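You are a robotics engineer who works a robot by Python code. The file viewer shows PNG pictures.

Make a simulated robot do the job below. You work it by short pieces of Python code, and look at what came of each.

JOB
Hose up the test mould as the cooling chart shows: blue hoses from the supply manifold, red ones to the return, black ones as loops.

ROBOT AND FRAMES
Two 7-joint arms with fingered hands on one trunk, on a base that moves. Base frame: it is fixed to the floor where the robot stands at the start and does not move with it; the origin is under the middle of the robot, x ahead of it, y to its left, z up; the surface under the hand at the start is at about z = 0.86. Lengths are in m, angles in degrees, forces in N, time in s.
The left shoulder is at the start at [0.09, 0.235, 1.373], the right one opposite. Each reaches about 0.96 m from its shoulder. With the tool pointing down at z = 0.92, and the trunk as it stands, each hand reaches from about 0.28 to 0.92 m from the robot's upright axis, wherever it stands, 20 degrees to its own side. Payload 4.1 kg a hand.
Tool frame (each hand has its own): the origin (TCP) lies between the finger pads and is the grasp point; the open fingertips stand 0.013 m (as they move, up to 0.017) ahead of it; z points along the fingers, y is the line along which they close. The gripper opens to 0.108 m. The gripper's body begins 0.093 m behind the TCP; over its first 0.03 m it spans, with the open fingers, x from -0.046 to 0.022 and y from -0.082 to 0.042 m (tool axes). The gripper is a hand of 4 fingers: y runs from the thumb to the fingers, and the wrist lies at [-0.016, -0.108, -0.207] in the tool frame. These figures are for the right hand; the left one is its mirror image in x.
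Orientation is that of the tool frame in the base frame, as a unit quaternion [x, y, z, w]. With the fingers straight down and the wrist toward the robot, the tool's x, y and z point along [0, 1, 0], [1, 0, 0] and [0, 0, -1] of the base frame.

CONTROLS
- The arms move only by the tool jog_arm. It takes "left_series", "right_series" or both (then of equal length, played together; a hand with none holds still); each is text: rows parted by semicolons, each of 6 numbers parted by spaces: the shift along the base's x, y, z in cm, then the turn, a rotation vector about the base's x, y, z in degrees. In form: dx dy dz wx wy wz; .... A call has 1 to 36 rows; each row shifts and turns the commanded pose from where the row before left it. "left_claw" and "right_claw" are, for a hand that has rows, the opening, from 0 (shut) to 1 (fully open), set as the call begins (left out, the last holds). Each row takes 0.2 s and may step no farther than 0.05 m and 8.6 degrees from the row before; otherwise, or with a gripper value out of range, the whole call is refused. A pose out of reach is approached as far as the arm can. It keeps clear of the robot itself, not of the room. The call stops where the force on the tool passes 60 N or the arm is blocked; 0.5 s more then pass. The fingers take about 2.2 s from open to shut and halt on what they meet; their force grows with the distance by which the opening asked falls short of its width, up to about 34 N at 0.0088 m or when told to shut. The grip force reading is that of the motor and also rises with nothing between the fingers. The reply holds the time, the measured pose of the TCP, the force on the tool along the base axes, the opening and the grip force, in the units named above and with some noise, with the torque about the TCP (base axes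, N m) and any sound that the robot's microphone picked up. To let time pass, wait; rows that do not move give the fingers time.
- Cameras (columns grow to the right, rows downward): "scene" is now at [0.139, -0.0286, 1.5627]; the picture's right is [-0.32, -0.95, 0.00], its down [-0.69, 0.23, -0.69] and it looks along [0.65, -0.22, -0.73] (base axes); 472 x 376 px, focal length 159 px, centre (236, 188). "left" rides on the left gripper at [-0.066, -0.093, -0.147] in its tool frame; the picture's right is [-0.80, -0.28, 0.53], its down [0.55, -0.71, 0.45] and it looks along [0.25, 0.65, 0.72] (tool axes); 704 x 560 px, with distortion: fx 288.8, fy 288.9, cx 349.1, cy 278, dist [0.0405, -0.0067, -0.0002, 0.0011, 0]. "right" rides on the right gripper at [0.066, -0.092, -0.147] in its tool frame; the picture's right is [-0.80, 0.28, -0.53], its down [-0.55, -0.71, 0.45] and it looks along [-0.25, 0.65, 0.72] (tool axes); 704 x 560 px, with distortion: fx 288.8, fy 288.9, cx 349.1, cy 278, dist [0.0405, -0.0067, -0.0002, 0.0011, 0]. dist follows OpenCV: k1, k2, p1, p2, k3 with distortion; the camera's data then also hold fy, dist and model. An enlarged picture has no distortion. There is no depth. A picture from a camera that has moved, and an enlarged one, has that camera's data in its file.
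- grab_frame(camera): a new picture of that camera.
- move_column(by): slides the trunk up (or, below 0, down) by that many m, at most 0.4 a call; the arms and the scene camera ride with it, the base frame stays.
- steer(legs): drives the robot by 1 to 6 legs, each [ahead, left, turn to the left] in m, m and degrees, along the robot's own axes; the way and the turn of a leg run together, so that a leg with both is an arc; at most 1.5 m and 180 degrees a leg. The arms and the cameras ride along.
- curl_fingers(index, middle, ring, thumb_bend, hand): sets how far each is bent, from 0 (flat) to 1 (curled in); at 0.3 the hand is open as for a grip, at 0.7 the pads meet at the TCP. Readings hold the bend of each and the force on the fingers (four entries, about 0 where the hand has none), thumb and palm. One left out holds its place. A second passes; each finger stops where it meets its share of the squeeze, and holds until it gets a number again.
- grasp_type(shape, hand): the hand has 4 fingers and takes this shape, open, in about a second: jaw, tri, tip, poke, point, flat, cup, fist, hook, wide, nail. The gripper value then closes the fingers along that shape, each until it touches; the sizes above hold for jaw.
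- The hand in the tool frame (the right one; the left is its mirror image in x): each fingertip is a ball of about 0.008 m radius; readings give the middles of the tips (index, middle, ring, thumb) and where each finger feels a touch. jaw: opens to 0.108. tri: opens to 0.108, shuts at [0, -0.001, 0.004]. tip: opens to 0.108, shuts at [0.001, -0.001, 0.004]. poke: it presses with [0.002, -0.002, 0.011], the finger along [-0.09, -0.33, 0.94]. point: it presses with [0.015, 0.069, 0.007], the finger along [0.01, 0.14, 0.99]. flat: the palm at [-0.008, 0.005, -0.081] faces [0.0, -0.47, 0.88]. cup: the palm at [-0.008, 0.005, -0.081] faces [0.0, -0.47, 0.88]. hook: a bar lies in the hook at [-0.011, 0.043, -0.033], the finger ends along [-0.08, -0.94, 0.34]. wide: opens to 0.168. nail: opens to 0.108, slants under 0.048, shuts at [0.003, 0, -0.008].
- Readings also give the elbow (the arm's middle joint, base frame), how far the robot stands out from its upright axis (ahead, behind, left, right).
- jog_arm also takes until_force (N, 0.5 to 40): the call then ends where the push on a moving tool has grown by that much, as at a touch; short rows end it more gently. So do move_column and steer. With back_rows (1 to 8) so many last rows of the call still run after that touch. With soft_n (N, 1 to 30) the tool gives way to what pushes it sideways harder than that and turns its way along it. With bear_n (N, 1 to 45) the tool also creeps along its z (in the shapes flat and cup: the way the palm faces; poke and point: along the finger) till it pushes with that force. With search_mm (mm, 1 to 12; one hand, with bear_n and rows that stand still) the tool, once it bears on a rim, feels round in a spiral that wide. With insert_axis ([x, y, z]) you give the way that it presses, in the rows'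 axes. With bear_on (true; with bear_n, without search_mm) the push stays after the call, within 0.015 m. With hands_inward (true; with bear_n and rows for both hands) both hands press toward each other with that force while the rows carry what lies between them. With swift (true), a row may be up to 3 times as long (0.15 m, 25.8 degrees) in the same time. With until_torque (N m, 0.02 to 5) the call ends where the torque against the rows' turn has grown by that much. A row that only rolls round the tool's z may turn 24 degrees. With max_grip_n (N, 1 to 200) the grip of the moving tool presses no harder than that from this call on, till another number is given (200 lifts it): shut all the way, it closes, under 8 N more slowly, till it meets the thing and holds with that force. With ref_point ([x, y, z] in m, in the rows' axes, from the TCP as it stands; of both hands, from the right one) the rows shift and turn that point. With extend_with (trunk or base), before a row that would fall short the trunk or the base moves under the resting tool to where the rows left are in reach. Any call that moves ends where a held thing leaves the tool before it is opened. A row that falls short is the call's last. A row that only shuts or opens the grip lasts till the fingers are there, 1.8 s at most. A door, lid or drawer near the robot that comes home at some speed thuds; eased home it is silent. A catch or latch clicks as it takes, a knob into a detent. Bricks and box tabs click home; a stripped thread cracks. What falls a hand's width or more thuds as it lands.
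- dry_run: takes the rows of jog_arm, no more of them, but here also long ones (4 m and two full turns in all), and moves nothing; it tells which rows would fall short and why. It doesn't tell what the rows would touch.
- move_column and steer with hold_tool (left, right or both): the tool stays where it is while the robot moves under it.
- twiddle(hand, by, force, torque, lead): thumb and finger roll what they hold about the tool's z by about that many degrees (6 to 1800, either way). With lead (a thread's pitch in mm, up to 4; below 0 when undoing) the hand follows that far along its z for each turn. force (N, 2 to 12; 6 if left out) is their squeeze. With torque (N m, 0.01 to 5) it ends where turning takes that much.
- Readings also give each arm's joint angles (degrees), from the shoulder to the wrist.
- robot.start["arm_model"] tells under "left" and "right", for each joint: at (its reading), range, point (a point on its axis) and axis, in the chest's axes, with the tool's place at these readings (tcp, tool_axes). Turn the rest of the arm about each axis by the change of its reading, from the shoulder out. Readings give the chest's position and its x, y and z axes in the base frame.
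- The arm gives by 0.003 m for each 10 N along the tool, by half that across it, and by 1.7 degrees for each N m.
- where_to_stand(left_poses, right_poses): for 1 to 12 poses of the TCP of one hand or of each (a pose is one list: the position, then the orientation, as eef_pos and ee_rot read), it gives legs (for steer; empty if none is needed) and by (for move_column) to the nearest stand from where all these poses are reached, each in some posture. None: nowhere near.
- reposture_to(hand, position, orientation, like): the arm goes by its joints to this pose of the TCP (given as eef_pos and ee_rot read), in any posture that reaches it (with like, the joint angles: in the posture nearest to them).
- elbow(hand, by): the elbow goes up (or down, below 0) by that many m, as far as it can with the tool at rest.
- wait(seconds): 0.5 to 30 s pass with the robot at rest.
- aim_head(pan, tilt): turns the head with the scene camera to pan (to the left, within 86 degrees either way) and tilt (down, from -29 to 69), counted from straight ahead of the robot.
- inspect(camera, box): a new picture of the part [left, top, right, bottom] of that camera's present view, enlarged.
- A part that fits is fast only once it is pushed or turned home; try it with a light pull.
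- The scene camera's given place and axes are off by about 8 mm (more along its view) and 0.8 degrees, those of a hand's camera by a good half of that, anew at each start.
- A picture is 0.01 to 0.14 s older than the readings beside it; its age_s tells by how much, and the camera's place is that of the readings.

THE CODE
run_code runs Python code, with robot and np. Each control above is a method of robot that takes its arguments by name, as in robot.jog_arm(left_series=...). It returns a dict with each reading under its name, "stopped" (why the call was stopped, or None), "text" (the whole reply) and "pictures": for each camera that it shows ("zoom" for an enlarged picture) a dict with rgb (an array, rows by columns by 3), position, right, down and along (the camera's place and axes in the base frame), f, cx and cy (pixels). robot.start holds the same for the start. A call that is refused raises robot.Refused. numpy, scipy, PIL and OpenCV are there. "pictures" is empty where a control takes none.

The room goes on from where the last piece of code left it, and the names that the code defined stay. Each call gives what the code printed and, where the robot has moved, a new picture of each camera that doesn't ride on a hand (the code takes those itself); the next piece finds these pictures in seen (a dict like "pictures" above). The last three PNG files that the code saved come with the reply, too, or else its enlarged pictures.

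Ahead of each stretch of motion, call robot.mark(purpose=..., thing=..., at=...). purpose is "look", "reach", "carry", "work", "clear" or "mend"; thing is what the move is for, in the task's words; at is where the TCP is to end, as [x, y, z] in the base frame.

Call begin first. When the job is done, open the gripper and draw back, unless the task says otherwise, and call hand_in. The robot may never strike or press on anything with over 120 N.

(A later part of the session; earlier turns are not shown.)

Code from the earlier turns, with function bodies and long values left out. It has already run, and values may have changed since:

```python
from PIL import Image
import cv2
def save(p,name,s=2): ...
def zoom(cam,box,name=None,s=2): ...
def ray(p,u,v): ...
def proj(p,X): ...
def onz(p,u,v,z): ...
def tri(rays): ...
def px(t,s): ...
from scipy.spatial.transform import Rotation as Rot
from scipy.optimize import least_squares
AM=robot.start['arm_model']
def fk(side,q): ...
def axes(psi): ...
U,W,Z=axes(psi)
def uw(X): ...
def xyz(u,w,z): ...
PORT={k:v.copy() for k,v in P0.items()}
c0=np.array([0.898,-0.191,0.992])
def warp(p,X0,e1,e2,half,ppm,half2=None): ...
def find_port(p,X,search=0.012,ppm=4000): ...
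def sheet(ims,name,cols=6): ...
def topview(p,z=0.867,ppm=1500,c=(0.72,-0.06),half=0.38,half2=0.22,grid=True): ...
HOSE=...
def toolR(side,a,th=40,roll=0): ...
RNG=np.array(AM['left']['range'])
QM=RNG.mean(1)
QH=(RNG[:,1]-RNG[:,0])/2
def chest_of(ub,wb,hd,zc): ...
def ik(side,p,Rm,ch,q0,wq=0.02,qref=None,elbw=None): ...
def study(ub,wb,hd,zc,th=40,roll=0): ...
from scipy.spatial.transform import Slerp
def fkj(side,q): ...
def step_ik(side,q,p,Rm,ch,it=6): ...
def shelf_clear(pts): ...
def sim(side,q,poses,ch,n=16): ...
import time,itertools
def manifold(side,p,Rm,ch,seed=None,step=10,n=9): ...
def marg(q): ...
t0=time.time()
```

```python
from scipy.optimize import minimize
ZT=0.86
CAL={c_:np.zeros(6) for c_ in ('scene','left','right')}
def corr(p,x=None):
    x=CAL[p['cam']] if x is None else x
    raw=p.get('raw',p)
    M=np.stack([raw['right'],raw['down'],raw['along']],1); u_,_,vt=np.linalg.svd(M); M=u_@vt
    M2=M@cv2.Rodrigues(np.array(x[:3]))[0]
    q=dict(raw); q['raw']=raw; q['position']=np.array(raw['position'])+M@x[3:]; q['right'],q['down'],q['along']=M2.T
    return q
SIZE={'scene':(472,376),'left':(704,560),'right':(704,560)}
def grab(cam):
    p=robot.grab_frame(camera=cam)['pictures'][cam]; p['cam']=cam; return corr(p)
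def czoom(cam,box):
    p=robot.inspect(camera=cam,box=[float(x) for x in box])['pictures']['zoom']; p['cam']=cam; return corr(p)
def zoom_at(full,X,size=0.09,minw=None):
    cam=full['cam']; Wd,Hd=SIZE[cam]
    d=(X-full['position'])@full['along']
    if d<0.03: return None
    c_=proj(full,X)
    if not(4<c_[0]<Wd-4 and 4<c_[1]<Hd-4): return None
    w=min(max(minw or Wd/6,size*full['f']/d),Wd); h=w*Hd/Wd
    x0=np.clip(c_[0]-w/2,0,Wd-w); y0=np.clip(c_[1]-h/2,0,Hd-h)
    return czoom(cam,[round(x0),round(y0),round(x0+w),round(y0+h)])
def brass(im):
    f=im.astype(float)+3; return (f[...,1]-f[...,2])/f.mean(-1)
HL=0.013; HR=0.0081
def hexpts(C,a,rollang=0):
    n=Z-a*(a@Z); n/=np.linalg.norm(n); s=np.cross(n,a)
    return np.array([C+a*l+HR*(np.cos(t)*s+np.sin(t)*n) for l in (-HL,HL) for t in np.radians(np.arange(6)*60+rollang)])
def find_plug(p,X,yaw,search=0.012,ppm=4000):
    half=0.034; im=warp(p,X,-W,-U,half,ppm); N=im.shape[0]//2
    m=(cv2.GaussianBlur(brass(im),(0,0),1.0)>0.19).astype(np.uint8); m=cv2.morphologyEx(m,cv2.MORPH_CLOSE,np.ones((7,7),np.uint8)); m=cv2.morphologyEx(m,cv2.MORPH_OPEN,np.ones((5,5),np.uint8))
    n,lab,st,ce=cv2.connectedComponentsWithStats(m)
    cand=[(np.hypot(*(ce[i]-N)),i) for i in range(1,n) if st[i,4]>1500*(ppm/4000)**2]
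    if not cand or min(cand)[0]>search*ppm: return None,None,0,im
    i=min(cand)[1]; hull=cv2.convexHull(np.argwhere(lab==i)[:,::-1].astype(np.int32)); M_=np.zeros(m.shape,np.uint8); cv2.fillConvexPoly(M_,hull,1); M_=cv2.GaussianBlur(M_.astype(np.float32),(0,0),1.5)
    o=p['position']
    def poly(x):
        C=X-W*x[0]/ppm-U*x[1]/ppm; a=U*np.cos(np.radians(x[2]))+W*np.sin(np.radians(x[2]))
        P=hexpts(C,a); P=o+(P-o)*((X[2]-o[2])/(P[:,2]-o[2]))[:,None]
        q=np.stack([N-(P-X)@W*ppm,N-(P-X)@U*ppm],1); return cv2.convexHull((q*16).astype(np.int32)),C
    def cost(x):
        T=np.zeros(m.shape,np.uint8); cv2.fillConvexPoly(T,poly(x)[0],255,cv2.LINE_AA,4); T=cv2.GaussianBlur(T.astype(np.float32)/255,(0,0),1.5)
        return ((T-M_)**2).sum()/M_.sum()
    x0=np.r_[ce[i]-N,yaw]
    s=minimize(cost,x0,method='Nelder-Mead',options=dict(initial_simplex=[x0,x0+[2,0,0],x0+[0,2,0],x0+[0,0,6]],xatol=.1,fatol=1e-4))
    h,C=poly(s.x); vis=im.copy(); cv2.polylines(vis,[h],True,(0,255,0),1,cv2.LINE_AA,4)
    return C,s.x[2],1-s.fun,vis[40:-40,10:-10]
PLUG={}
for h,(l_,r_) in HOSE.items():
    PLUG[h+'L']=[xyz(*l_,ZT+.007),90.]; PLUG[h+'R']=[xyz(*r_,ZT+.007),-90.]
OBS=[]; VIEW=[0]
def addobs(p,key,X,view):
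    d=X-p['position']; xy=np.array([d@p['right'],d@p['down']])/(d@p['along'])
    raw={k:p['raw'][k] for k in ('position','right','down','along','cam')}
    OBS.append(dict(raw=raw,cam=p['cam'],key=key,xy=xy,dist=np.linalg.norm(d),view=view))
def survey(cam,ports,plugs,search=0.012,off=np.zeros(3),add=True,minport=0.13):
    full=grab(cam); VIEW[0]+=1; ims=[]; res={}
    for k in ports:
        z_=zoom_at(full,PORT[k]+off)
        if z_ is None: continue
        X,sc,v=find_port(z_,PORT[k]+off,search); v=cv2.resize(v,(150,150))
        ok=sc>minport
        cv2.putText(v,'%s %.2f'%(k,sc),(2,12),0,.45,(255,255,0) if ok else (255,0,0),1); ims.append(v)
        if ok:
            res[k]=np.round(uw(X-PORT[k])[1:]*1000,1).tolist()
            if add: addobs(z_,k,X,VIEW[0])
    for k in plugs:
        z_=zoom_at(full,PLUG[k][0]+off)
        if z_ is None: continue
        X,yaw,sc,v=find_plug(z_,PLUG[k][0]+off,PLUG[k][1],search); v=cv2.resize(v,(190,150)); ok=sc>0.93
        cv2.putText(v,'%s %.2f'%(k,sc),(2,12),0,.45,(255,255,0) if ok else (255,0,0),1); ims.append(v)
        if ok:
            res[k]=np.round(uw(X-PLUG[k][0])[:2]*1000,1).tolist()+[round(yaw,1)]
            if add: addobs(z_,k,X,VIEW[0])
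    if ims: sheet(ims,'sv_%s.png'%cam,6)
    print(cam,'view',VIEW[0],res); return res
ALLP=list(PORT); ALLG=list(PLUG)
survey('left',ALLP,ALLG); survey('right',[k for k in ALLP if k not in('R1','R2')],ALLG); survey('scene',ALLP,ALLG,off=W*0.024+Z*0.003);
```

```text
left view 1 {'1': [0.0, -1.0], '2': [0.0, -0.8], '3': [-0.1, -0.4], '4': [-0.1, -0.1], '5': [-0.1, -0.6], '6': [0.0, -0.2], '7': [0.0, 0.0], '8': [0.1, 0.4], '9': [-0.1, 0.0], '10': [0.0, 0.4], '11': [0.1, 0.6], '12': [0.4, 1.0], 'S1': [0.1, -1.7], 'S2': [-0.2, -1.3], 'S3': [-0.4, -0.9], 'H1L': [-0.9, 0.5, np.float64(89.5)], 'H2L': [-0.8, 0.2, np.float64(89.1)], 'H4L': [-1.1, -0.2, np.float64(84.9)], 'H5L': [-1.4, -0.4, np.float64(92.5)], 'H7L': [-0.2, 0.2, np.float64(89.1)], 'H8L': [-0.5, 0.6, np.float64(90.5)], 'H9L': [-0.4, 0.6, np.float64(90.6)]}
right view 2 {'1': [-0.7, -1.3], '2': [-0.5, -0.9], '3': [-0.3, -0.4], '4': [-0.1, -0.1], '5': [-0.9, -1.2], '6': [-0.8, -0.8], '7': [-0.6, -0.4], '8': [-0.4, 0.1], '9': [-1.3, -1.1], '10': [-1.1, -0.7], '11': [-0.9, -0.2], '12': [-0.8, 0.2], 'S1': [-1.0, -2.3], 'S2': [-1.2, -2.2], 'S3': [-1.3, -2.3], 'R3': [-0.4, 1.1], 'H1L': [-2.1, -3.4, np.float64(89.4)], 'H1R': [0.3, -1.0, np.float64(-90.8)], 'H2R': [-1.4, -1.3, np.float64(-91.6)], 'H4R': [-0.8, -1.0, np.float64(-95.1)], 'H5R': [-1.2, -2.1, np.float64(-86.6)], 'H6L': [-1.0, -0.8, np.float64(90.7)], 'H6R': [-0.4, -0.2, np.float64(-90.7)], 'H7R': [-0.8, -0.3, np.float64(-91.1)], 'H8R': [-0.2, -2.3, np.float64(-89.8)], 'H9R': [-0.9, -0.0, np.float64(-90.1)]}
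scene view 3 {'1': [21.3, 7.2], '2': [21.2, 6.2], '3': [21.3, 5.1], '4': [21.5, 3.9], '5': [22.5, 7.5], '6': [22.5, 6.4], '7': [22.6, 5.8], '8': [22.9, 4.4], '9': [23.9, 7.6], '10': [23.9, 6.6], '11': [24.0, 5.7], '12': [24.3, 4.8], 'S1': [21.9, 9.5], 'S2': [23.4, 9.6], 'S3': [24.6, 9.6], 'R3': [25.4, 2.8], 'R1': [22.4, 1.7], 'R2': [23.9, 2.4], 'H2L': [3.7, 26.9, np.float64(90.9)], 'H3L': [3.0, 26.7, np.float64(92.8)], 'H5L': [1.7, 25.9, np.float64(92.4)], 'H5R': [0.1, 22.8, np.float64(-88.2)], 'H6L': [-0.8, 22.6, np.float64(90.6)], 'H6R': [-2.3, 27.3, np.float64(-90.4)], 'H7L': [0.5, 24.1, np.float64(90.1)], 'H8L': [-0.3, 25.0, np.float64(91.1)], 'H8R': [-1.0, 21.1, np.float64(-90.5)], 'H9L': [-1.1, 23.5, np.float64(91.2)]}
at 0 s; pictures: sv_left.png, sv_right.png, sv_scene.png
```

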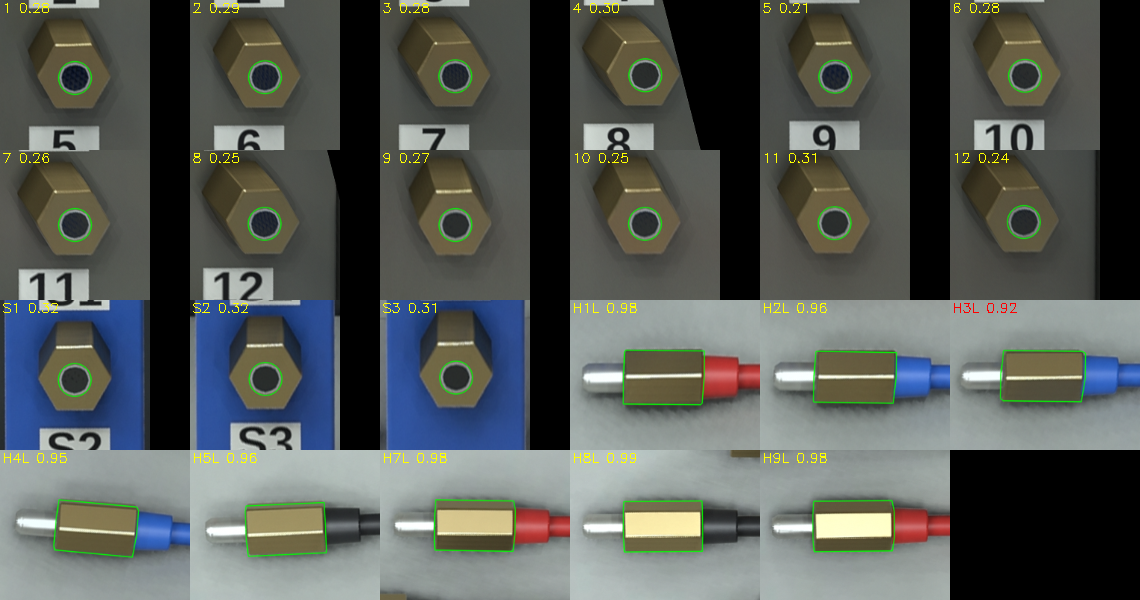

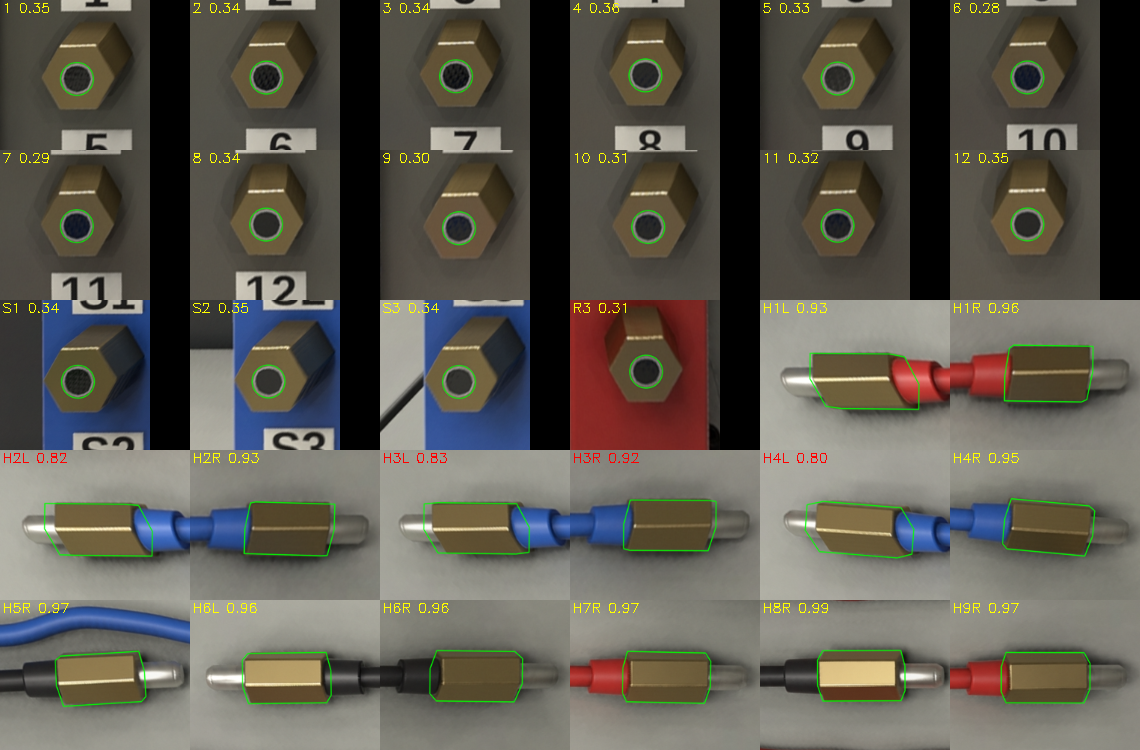

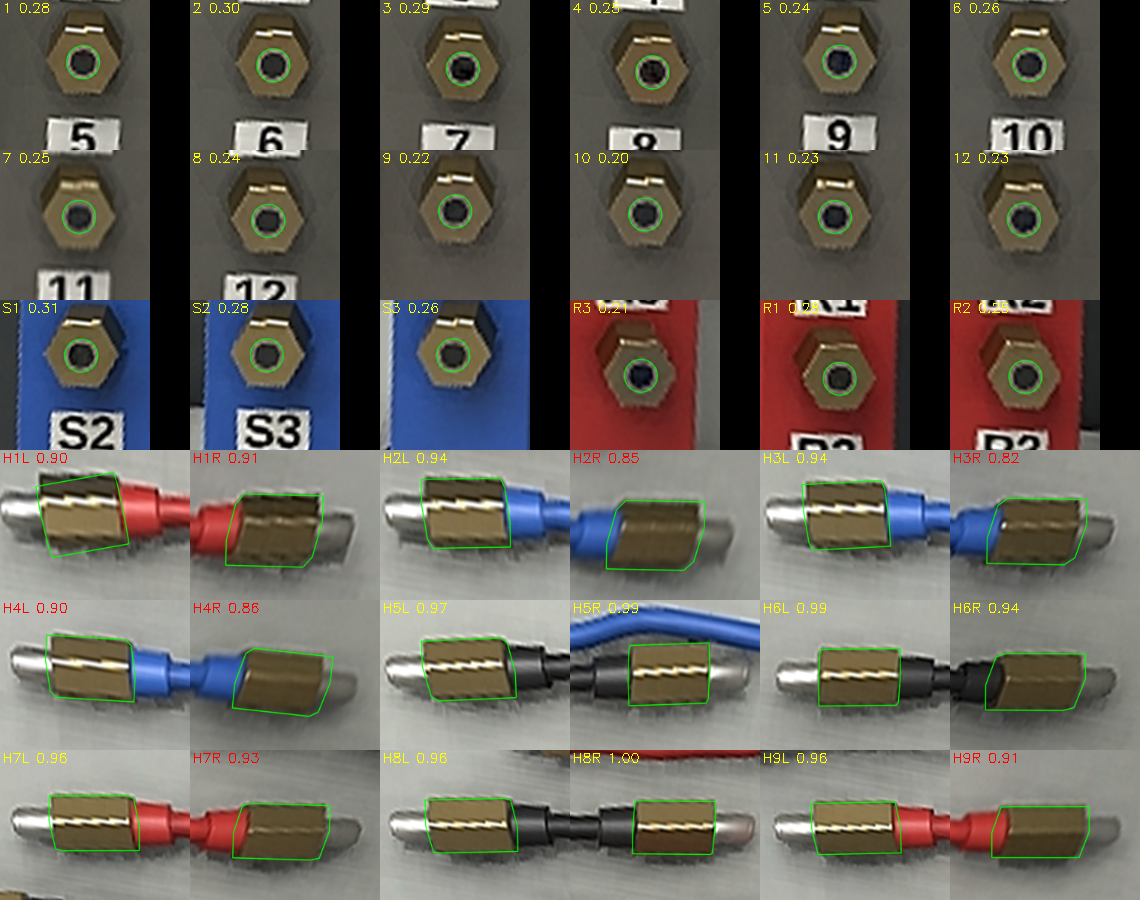

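```python
HL=0.0128; HR=0.008
def cylpts(C,a,l0,l1,r0,r1=None):
    r1=r0 if r1 is None else r1
    n=Z-a*(a@Z); n/=np.linalg.norm(n); s=np.cross(n,a); t=np.radians(np.arange(16)*22.5)[:,None]; ring=np.cos(t)*s+np.sin(t)*n
    return np.vstack([C+a*l0+r0*ring,C+a*l1+r1*ring])
def find_plug(p,X,yaw,search=0.012,ppm=4000):
    half=0.034; im=warp(p,X,-W,-U,half,ppm); N=im.shape[0]//2
    m=(cv2.GaussianBlur(brass(im),(0,0),1.0)>0.2).astype(np.uint8); m=cv2.morphologyEx(m,cv2.MORPH_CLOSE,cv2.getStructuringElement(cv2.MORPH_ELLIPSE,(11,11))); m=cv2.morphologyEx(m,cv2.MORPH_OPEN,np.ones((3,3),np.uint8))
    n,lab,st,ce=cv2.connectedComponentsWithStats(m)
    cand=[(np.hypot(*(ce[i]-N)),i) for i in range(1,n) if st[i,4]>1500*(ppm/4000)**2]
    if not cand or min(cand)[0]>search*ppm: return None,None,0,im
    i=min(cand)[1]; M_=cv2.GaussianBlur((lab==i).astype(np.float32),(0,0),1.5)
    o=p['position']
    def pp(P):
        P=o+(P-o)*((X[2]-o[2])/(P[:,2]-o[2]))[:,None]
        return cv2.convexHull((np.stack([N-(P-X)@W*ppm,N-(P-X)@U*ppm],1)*16).astype(np.int32))
    def rend(x):
        C=X-W*x[0]/ppm-U*x[1]/ppm; a=U*np.cos(np.radians(x[2]))+W*np.sin(np.radians(x[2]))
        T=np.zeros(m.shape,np.uint8); h=pp(hexpts(C,a)); cv2.fillConvexPoly(T,h,255,cv2.LINE_AA,4); s_=(o-C)@a
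        if s_<-HL: cv2.fillConvexPoly(T,pp(cylpts(C,a,-HL,-HL-.012,.0062,.0056)),0,cv2.LINE_AA,4)
        if s_>HL: cv2.fillConvexPoly(T,pp(cylpts(C,a,HL,HL+.014,.004)),0,cv2.LINE_AA,4)
        return T,h,C
    def cost(x):
        T=cv2.GaussianBlur(rend(x)[0].astype(np.float32)/255,(0,0),1.5); return ((T-M_)**2).sum()/M_.sum()
    x0=np.r_[ce[i]-N,yaw]
    s=minimize(cost,x0,method='Nelder-Mead',options=dict(initial_simplex=[x0,x0+[2,0,0],x0+[0,2,0],x0+[0,0,6]],xatol=.1,fatol=1e-4))
    T,h,C=rend(s.x); vis=im.copy(); cv2.polylines(vis,[h],True,(0,255,0),1,cv2.LINE_AA,4)
    return C,float(s.x[2]),1-s.fun,vis[40:-40,10:-10]
OBS.clear(); VIEW[0]=0
survey('left',ALLP,ALLG); survey('right',[k for k in ALLP if k not in('R1','R2')],ALLG); survey('scene',ALLP,ALLG,off=W*0.024+Z*0.003)
GEO=np.array([*uw(c0),np.radians(-8.7),0,.25,0,0,-.25,0,ZT+.007,0.07,0.055])
def ports_of(g):
    Uu,Ww,_=axes(g[3]); c_=xyz(*g[:3]); P={}
    for i in range(12): P[str(i+1)]=c_+Ww*g[11]*(1.5-(i%4))+Z*g[12]*(1-(i//4))
    for i in range(3):
        P['S%d'%(i+1)]=c_+Uu*g[4]+Ww*g[5]+Z*(g[6]+g[12]*(1-i)); P['R%d'%(i+1)]=c_+Uu*g[7]+Ww*g[8]+Z*(g[9]+g[12]*(1-i))
    return P
EXTRA=[]
def BA(verbose=True,sv=(0.0004,0.0012)):
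    global GEO,ZT
    keys=sorted({o['key'] for o in OBS if o['key'] not in PORT}); views=sorted({o['view'] for o in OBS}); cams=['scene','left','right']
    pos0={k:uw(PLUG[k.split('#')[0]][0])[:2] if k not in KPOS else KPOS[k] for k in keys}
    x0=np.concatenate([np.concatenate([CAL[c_] for c_ in cams]),GEO,np.concatenate([pos0[k] for k in keys]),np.zeros(6*len(views))])
    nk=31+2*len(keys)
    Ms=np.array([np.stack([o['raw']['right'],o['raw']['down'],o['raw']['along']],1) for o in OBS]); u_,_,vt=np.linalg.svd(Ms); Ms=u_@vt
    Ps=np.array([o['raw']['position'] for o in OBS]); XY=np.array([o['xy'] for o in OBS]); ci=np.array([cams.index(o['cam']) for o in OBS]); vi=np.array([views.index(o['view']) for o in OBS])
    sg=np.array([(0.0002 if o['key'] in PORT else 0.0004)*(2 if o['cam']=='scene' else 1)/o['dist']+0.0002 for o in OBS])*np.sqrt(1+(XY**2).sum(1))
    def res(x,full=False):
        cal=x[:18].reshape(3,6); g=x[18:31]; P=ports_of(g)
        for i,k in enumerate(keys): P[k]=xyz(x[31+2*i],x[32+2*i],g[10])
        vv=x[nk:].reshape(-1,6); X=np.array([P[o['key']] for o in OBS]); cc=cal[ci]+vv[vi]
        d=np.einsum('nji,nj->ni',Ms,X-Ps)-cc[:,3:]; d=Rot.from_rotvec(cc[:,:3]).inv().apply(d)
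        e=(d[:,:2]/d[:,2:]-XY)
        if full: return e,P
        pri=[cal[0,:3]/.014,cal[0,3:]/.008,cal[1:,:3].ravel()/.008,cal[1:,3:].ravel()/.004,(vv[:,:3]/sv[1]).ravel(),(vv[:,3:]/sv[0]).ravel(),[(g[11]-.07)/.0001,(g[12]-.055)/.0001,g[4]/.003,g[7]/.003,g[6]/.001,g[9]/.001,(g[10]-.867)/.01]]
        r=(e/sg[:,None]).ravel(); r=np.sign(r)*np.sqrt(2*(np.sqrt(1+r*r/4)-1)*4)
        return np.concatenate([r]+pri+[np.atleast_1d(f(g,cal)) for f in EXTRA])
    s=least_squares(res,x0,x_scale=0.001); x=s.x; cov=np.linalg.inv(s.jac.T@s.jac); sd=np.sqrt(np.diag(cov))
    for i,c_ in enumerate(cams): CAL[c_]=x[6*i:6*i+6].copy()
    GEO=x[18:31].copy(); e,P=res(x,True); ZT=GEO[10]-.007
    for k in PORT: PORT[k]=P[k]
    for k in keys:
        KPOS[k]=uw(P[k])[:2]
        if k in PLUG and k not in MOVED: PLUG[k][0]=P[k]
    for k in PLUG: PLUG[k][0][2]=GEO[10]
    if verbose:
        for i,c_ in enumerate(cams): print(c_,np.round(np.degrees(CAL[c_][:3]),2),np.round(CAL[c_][3:]*1000,1),'sd',np.round(np.degrees(sd[6*i:6*i+3]),2),np.round(sd[6*i+3:6*i+6]*1000,1))
        print('geo',GEO,np.degrees(GEO[3]),'\nsd mm',np.round(sd[18:31]*1000,1))
        D=np.array([o['dist'] for o in OBS]); vv=x[nk:].reshape(-1,6)
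        for j,v in enumerate(views): m=vi==j; print('view',v,cams[ci[m][0]],m.sum(),'rms mm %.2f'%(1000*np.sqrt(np.mean((e[m]*D[m,None])**2))),np.round(np.degrees(vv[j,:3]),2),np.round(vv[j,3:]*1000,1))
KPOS={}; MOVED=set()
BA()
```

```text
left view 1 {'1': [0.0, -1.0], '2': [0.0, -0.8], '3': [-0.1, -0.4], '4': [-0.1, -0.1], '5': [-0.1, -0.6], '6': [-0.1, -0.2], '7': [0.0, 0.0], '8': [0.1, 0.4], '9': [-0.1, 0.0], '10': [0.0, 0.4], '11': [0.1, 0.6], '12': [0.4, 1.0], 'S1': [0.1, -1.7], 'S2': [-0.2, -1.3], 'S3': [-0.4, -0.9], 'H1L': [-0.9, 0.8, 90.6], 'H2L': [-0.7, 0.4, 89.4], 'H3L': [-0.2, 1.5, 90.7], 'H4L': [-1.1, 0.0, 85.5], 'H5L': [-1.4, -0.6, 92.2], 'H7L': [-0.2, 0.4, 89.3], 'H8L': [-0.3, 0.6, 89.8], 'H9L': [-0.3, 0.9, 90.3]}
right view 2 {'1': [-0.7, -1.3], '2': [-0.5, -0.9], '3': [-0.3, -0.4], '4': [-0.1, -0.1], '5': [-0.9, -1.2], '6': [-0.8, -0.8], '7': [-0.6, -0.4], '8': [-0.4, 0.1], '9': [-1.3, -1.1], '10': [-1.1, -0.7], '11': [-0.9, -0.2], '12': [-0.8, 0.2], 'S1': [-1.0, -2.3], 'S2': [-1.2, -2.2], 'S3': [-1.3, -2.3], 'R3': [-0.4, 1.1], 'H1L': [-2.1, -4.2, 90.1], 'H1R': [0.3, -0.2, -89.4], 'H2L': [-1.7, -4.2, 89.2], 'H2R': [-1.3, -0.3, -90.3], 'H3L': [-1.0, -3.0, 89.8], 'H3R': [-0.1, -0.3, -89.3], 'H4L': [-1.5, -4.6, 86.2], 'H4R': [-0.8, -0.3, -94.6], 'H5R': [-1.2, -2.2, -86.1], 'H6L': [-1.0, -1.5, 90.7], 'H6R': [-0.5, 0.6, -90.1], 'H7R': [-0.8, 0.3, -90.6], 'H8R': [-0.3, -2.5, -89.9], 'H9R': [-0.9, 0.7, -89.6]}
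scene view 3 {'1': [21.3, 7.2], '2': [21.2, 6.2], '3': [21.3, 5.1], '4': [21.6, 3.9], '5': [22.5, 7.5], '6': [22.4, 6.4], '7': [22.6, 5.8], '8': [22.9, 4.4], '9': [23.9, 7.6], '10': [23.9, 6.6], '11': [24.0, 5.7], '12': [24.4, 4.9], 'S1': [21.9, 9.5], 'S2': [23.4, 9.6], 'S3': [24.6, 9.6], 'R3': [25.4, 2.8], 'R1': [22.4, 1.8], 'R2': [23.9, 2.4], 'H1R': [-1.8, 28.8, -90.9], 'H2L': [3.6, 26.4, 88.2], 'H3L': [2.9, 26.2, 89.2], 'H4L': [1.9, 24.3, 84.5], 'H4R': [-2.2, 26.8, -93.5], 'H5L': [1.7, 24.8, 92.4], 'H5R': [0.0, 23.1, -88.3], 'H6L': [-0.8, 23.0, 90.0], 'H6R': [-2.3, 28.7, -90.5], 'H7L': [0.5, 23.1, 89.3], 'H7R': [-2.2, 26.5, -91.0], 'H8L': [-0.3, 23.7, 90.6], 'H8R': [-0.9, 21.6, -90.3], 'H9L': [-1.1, 22.4, 90.5], 'H9R': [-2.4, 26.8, -89.5]}
scene [-0.08  1.39 -0.57] [-1.6  1.1  3.6] sd [0.18 0.23 0.22] [3.6 3.6 2.8]
left [-0.45 -0.07  0.14] [-1.6 -2.  -1.2] sd [0.2  0.16 0.22] [2.8 2.9 2.7]
right [ 0.24 -0.25  0.1 ] [-0.9  1.7 -0.2] sd [0.2  0.17 0.21] [2.8 2.9 2.7]
geo [ 0.9158 -0.0502  0.9905 -0.1484 -0.0001  0.25   -0.0001 -0.0001 -0.2501  0.0001  0.8626  0.07    0.055 ] -8.503012999675107 
sd mm [2.9 3.4 2.7 5.  0.4 0.4 0.4 0.9 0.5 0.8 2.7 0.1 0.1]
view 1 left 23 rms mm 0.07 [-0.01 -0.    0.  ] [-0. -0. -0.]
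view 2 right 30 rms mm 0.06 [ 0.01 -0.01  0.  ] [-0.  0. -0.]
view 3 scene 33 rms mm 0.17 [-0.    0.01 -0.  ] [-0.  0.  0.]
at 0 s; pictures: sv_left.png, sv_right.png, sv_scene.png
```

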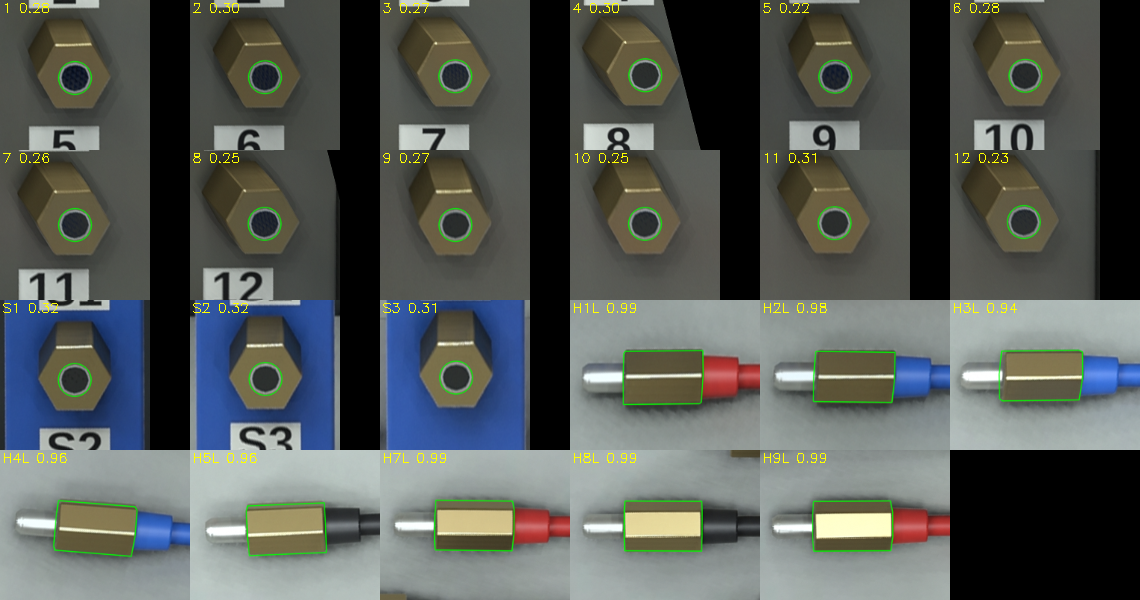

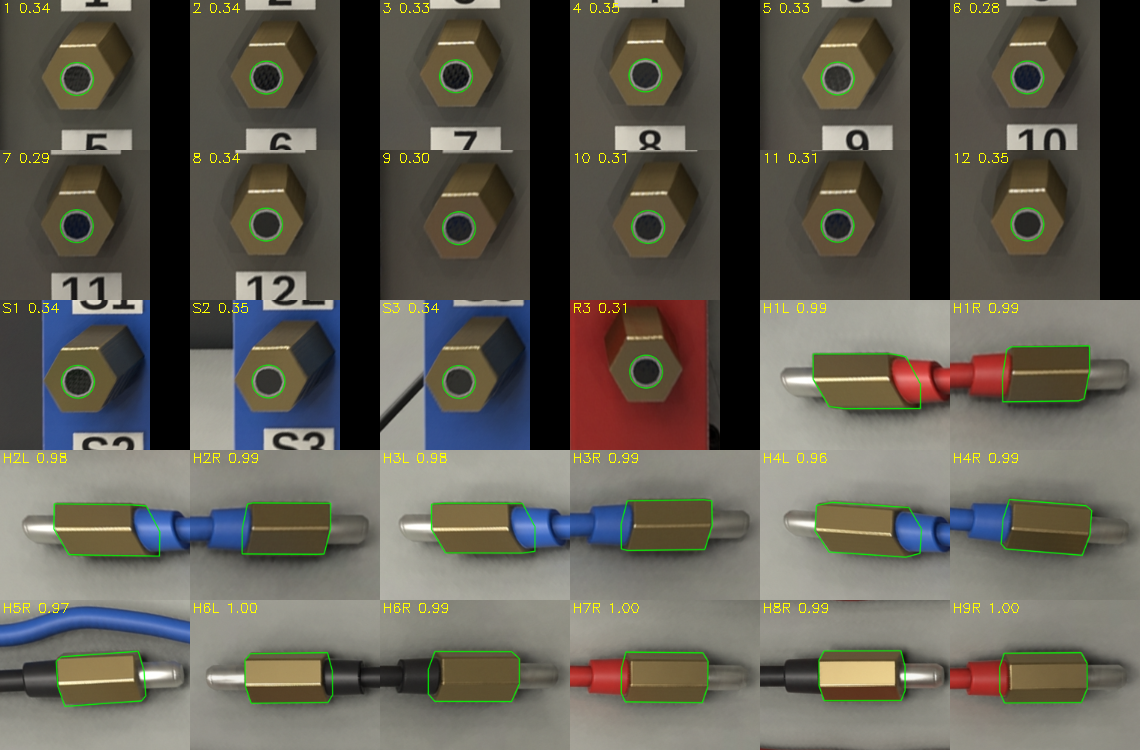

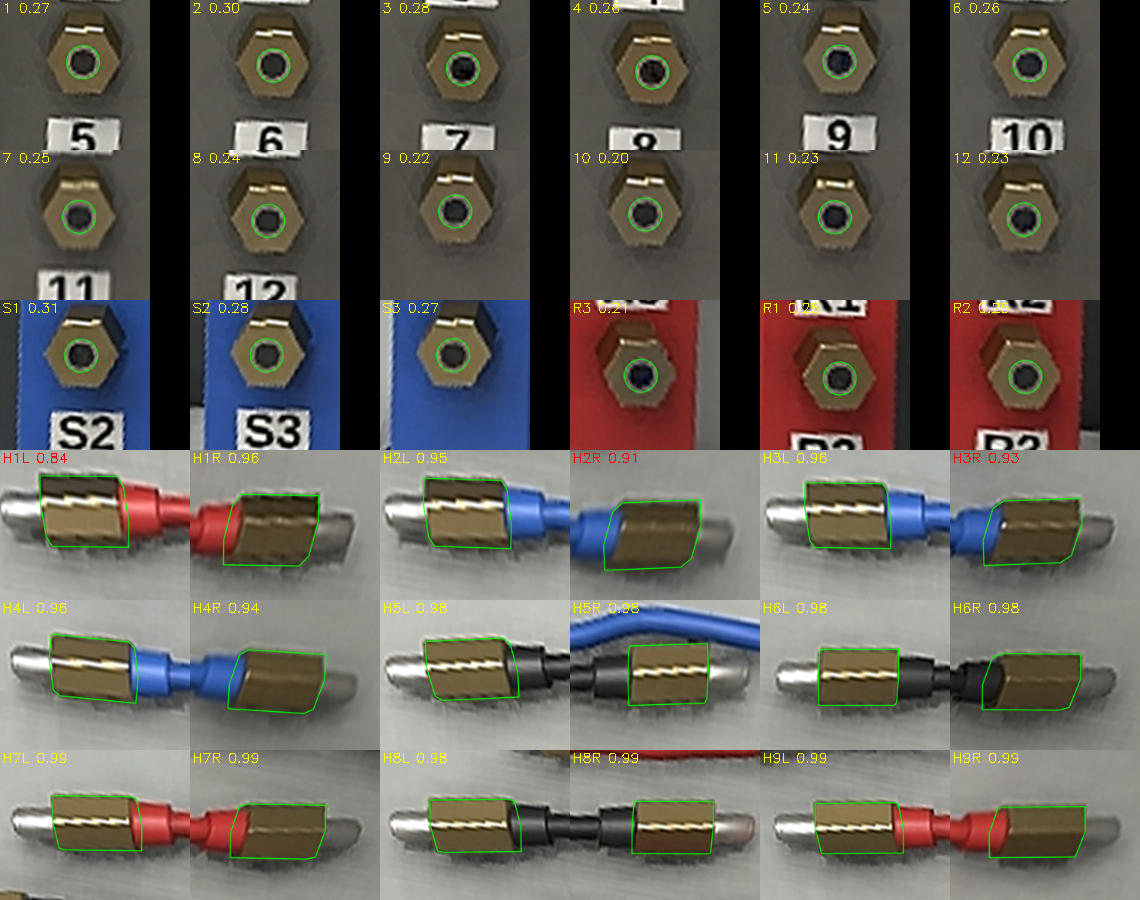

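```python
ST={}
def upd(r):
    ST.clear(); ST.update({k:v for k,v in r.items() if k!='pictures'}); return r
def brief(r,sides=('left','right')):
    print('t',r['time'],'stopped',r['stopped'],[l for l in r['text'].split('\n') if not l.startswith(('left_','right_','time','trunk','robot x','stands','chest','head'))])
    for s in sides:
        print(' ',s,'uwz',uw(r[s+'_eef_pos']),'F',np.round(uw(r[s+'_force']),1),'gap',r[s+'_gripper_width'],'grip',r[s+'_grasp_force'],'q',np.round(r[s+'_joint angles']).astype(int),'elb',np.round(uw(r[s+'_elbow']),3))
robot.mark(purpose='reach',thing='red hose (12-R3)',at=[0.59,-0.21,1.24])
r=upd(robot.steer(legs=[[0.02,0.16,0]])); brief(r); print(r['robot x, y, heading'],r['chest position'],r['chest axes'])
r=upd(robot.grasp_type(shape='tip',hand='left')); r=upd(robot.grasp_type(shape='tip',hand='right')); print(r['text'])
save(grab('left'),'l.png',1.5); save(grab('right'),'r.png',1.5)
```

```text
t 2.1 stopped None []
  left uwz [0.5956 0.4414 1.2627] F [0.9 0.1 0.3] gap 0.1076 grip 0.1 q [ 68  59 -49 124  58 -94  72] elb [0.296 0.701 1.356]
  right uwz [ 0.6132 -0.109   1.2379] F [ 0.3 -1.  -0.5] gap 0.1078 grip 0.1 q [  32   59   -5  132   56 -104   46] elb [ 0.335 -0.342  1.222]
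[0.0211, 0.1597, 0.2] [0.0257, 0.1618, 1.359] [[1.0, -0.0019, -0.004], [0.0019, 1.0, 0.0003], [0.004, -0.0003, 1.0]]
time: 3.9
left_eef_pos: [0.6564, 0.346, 1.2645]
left_ee_rot: [0.707, 0.707, 0.0, -0.002]
left_force: [0.3, -0.8, -0.4]
left_wrist_torque: [-0.01, -0.03, -0.02]
left_gripper_width: 0.1035
left_grasp_force: 0.1
left_shape: tip
left_bend: [0.31, 0.93, 0.95, 0.31]
left_finger forces: [0.0, 0.1, 0.0, 0.0, 0.1, 0.0]
left_fingertips: [[-0.0013, 0.06, 0.0038], [0.0107, -0.005, -0.0518], [0.0274, -0.0067, -0.0599], [0.0069, -0.0614, 0.0023]]
left_joint angles: [68.1, 59.3, -48.6, 124.4, 58.5, -94.0, 72.4]
left_elbow: [0.3988, 0.6482, 1.3559]
right_eef_pos: [0.5899, -0.2016, 1.2363]
right_ee_rot: [0.708, 0.706, -0.001, -0.002]
right_force: [-0.3, 0.2, 0.5]
right_wrist_torque: [-0.03, -0.01, -0.01]
right_gripper_width: 0.1
right_grasp_force: 0.1
right_shape: tip
right_bend: [0.31, 0.9, 0.94, 0.31]
right_finger forces: [0.1, 0.0, 0.0, 0.0, 0.1, 0.0]
right_fingertips: [[0.0006, 0.0605, 0.0032], [-0.0102, -0.003, -0.0463], [-0.0271, -0.0074, -0.0571], [-0.0075, -0.061, 0.001]]
right_joint angles: [32.2, 59.3, -5.3, 131.5, 56.4, -103.6, 46.3]
right_elbow: [0.2793, -0.3892, 1.2222]
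trunk travel left (down, up): [-0.866, 0.074]
robot x, y, heading: [0.0211, 0.1596, 0.2]
stands out: [0.705, 0.289, 0.565, 0.633]
chest position: [0.026, 0.1599, 1.3599]
chest axes: [[1.0, -0.0021, -0.0039], [0.0021, 1.0, 0.0005], [0.0039, -0.0005, 1.0]]
head pan, tilt: [-18.5, 46.4]
at 5 s; pictures: scene, l.png, r.png
```

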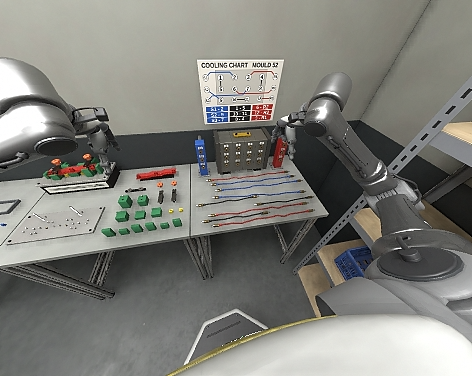

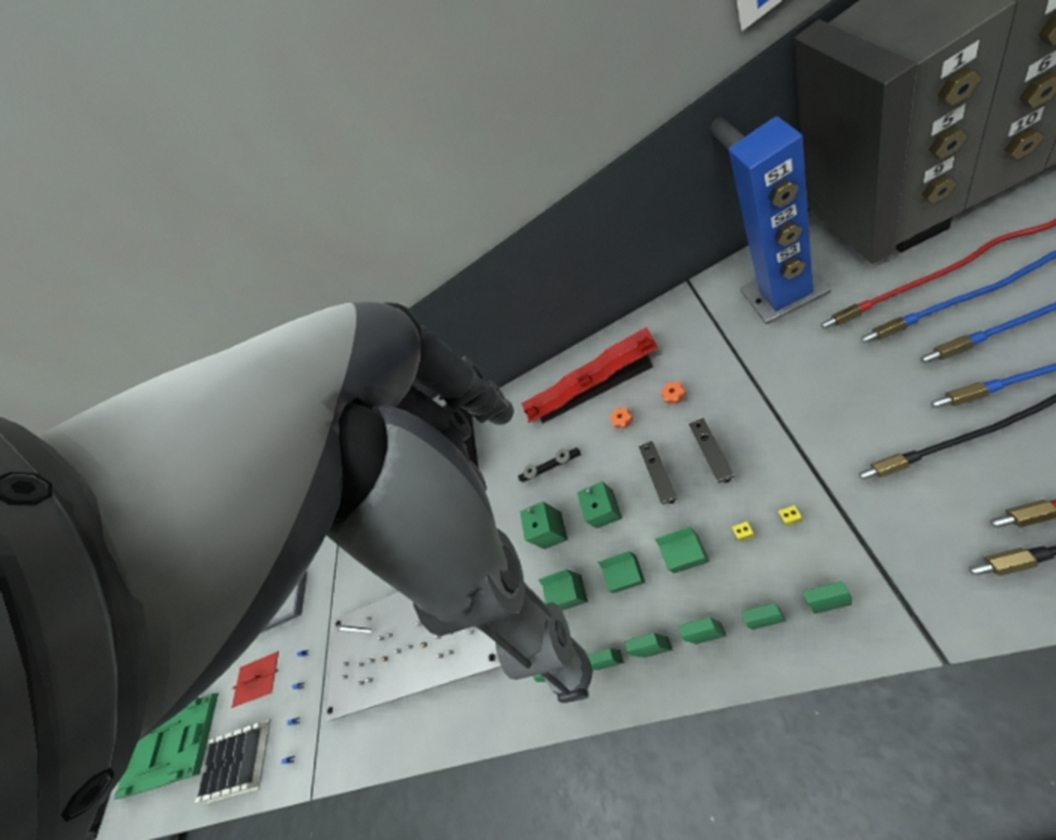

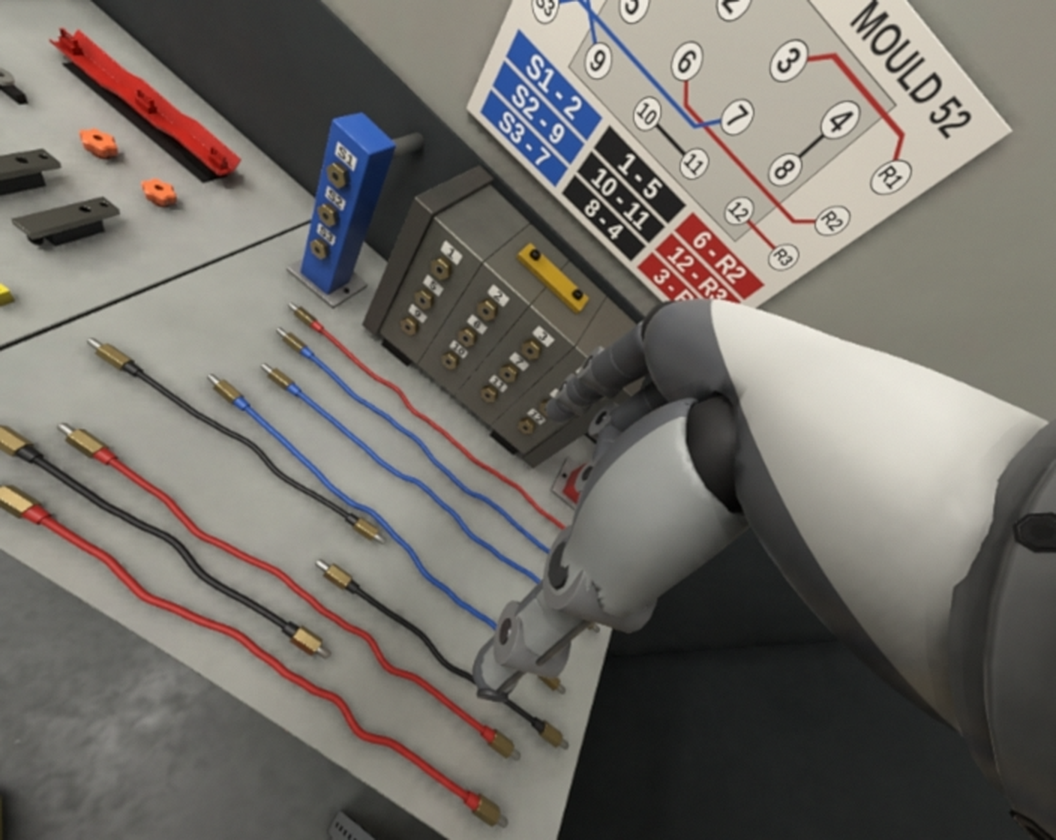

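```python
survey('left',['S1','S2','S3','1','5','9','10','6'],['H1L','H2L','H3L','H4L','H5L','H7L','H8L'])
survey('right',['S1','S2','S3','1','5','9','10','6','2','3','7','11','12'],['H1L','H2L','H3L','H4L','H5L','H7L','H9L','H5R','H6L','H8R','H7R','H9R'])
survey('scene',[k for k in ALLP if k[0]!='R'],ALLG)
BA()
c2=czoom('scene',[260,60,472,340]); 
im=Image.fromarray(c2['rgb']).resize((int(c2['rgb'].shape[1]*2.5),int(c2['rgb'].shape[0]*2.5)),Image.LANCZOS); im=np.array(im)
for z in (0,.46,.92,1.36):
    for (u_,w_) in ((.475,-.44),(.435,-.44),(.2,-.44)):
        q=proj(c2,xyz(u_,w_,z))*2.5; cv2.circle(im,tuple(int(x) for x in q),4,(255,0,0),-1)
Image.fromarray(im).save('c.png')
```

```text
left view 4 {'S1': [1.4, 2.8], 'S2': [1.5, 2.9], 'S3': [1.6, 3.3], '1': [1.7, 2.3], '5': [1.9, 2.5], '9': [2.1, 3.0], '10': [2.1, 2.8], '6': [2.1, 2.4], 'H1L': [2.5, 0.8, 90.4], 'H2L': [2.5, 0.7, 89.6], 'H3L': [2.3, 0.7, 90.3], 'H4L': [2.1, 0.9, 85.3], 'H5L': [1.9, 1.3, 91.8], 'H7L': [1.8, 1.2, 89.1], 'H8L': [1.8, 1.3, 89.8]}
right view 5 {'S1': [-2.1, 0.4], 'S2': [-2.1, 0.4], 'S3': [-2.1, 0.4], '1': [-1.9, 0.5], '5': [-1.9, 0.4], '9': [-2.0, 0.4], '10': [-2.0, 0.4], '6': [-1.9, 0.4], '2': [-1.9, 0.6], '3': [-1.9, 0.6], '7': [-2.0, 0.4], '11': [-2.0, 0.4], '12': [-2.1, 0.4], 'H1L': [0.2, -2.0, 90.4], 'H2L': [0.3, -1.9, 89.9], 'H3L': [0.1, -1.9, 90.3], 'H4L': [0.2, -1.7, 86.2], 'H5L': [0.2, -1.5, 92.8], 'H7L': [0.1, -1.5, 89.5], 'H9L': [0.2, -1.7, 89.5], 'H5R': [-0.1, -1.9, -87.9], 'H6L': [-0.0, -1.7, 90.1], 'H8R': [-0.1, -1.7, -89.8], 'H7R': [-0.3, -2.5, -90.8], 'H9R': [-0.4, -2.5, -89.4]}
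scene view 6 {'1': [0.1, 0.1], '2': [0.1, 0.1], '3': [0.1, -0.1], '4': [0.1, -0.1], '5': [0.3, 0.1], '6': [0.1, 0.2], '7': [0.1, 0.0], '8': [0.1, 0.0], '9': [0.1, 0.0], '10': [0.2, 0.2], '11': [0.2, -0.0], '12': [0.1, 0.0], 'S1': [0.1, 0.1], 'S2': [0.1, 0.1], 'S3': [0.2, 0.1], 'H1L': [0.1, 0.5, 91.6], 'H1R': [0.0, 0.4, -89.3], 'H2L': [0.3, 0.4, 88.0], 'H3L': [0.4, 0.5, 89.0], 'H4L': [0.6, 0.3, 85.5], 'H4R': [0.5, -0.1, -93.0], 'H5L': [0.7, 0.3, 92.9], 'H5R': [0.8, 0.4, -88.2], 'H6L': [0.3, 0.0, 90.5], 'H6R': [0.2, 0.3, -90.6], 'H7L': [0.2, 0.1, 89.3], 'H7R': [0.2, 0.2, -91.3], 'H8L': [0.0, 0.0, 90.7], 'H8R': [0.1, 0.4, -90.5], 'H9L': [-0.1, 0.2, 90.5], 'H9R': [-0.1, 0.2, -90.0]}
scene [-0.07  1.43 -0.52] [-1.7  1.1  3.4] sd [0.13 0.14 0.13] [3.1 3.1 2.7]
left [-0.49  0.    0.19] [-1.5 -2.4 -1.4] sd [0.13 0.1  0.14] [2.7 2.8 2.7]
right [ 0.28 -0.26  0.17] [-1.3  1.8 -0.2] sd [0.12 0.11 0.13] [2.7 2.7 2.7]
geo [ 0.9157 -0.0507  0.9908 -0.1498 -0.      0.25   -0.0001 -0.0001 -0.25    0.0001  0.8629  0.07    0.055 ] -8.584535340729147 
sd mm [2.8 3.  2.7 3.2 0.3 0.3 0.3 0.9 0.5 0.8 2.7 0.1 0.1]
view 1 left 23 rms mm 0.08 [ 0.05 -0.06  0.01] [-0.3 -0.1 -0. ]
view 2 right 30 rms mm 0.07 [-0.04  0.04 -0.  ] [ 0.3  0.2 -0.2]
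view 3 scene 33 rms mm 0.17 [-0.    0.01  0.  ] [-0. -0.  0.]
view 4 left 15 rms mm 0.13 [-0.06  0.06 -0.01] [0.3 0.1 0. ]
view 5 right 25 rms mm 0.07 [ 0.04 -0.05  0.  ] [-0.3 -0.1  0.2]
view 6 scene 31 rms mm 0.16 [ 0.  0. -0.] [ 0.  0. -0.]
at 25 s; pictures: sv_right.png, sv_scene.png, c.png
```

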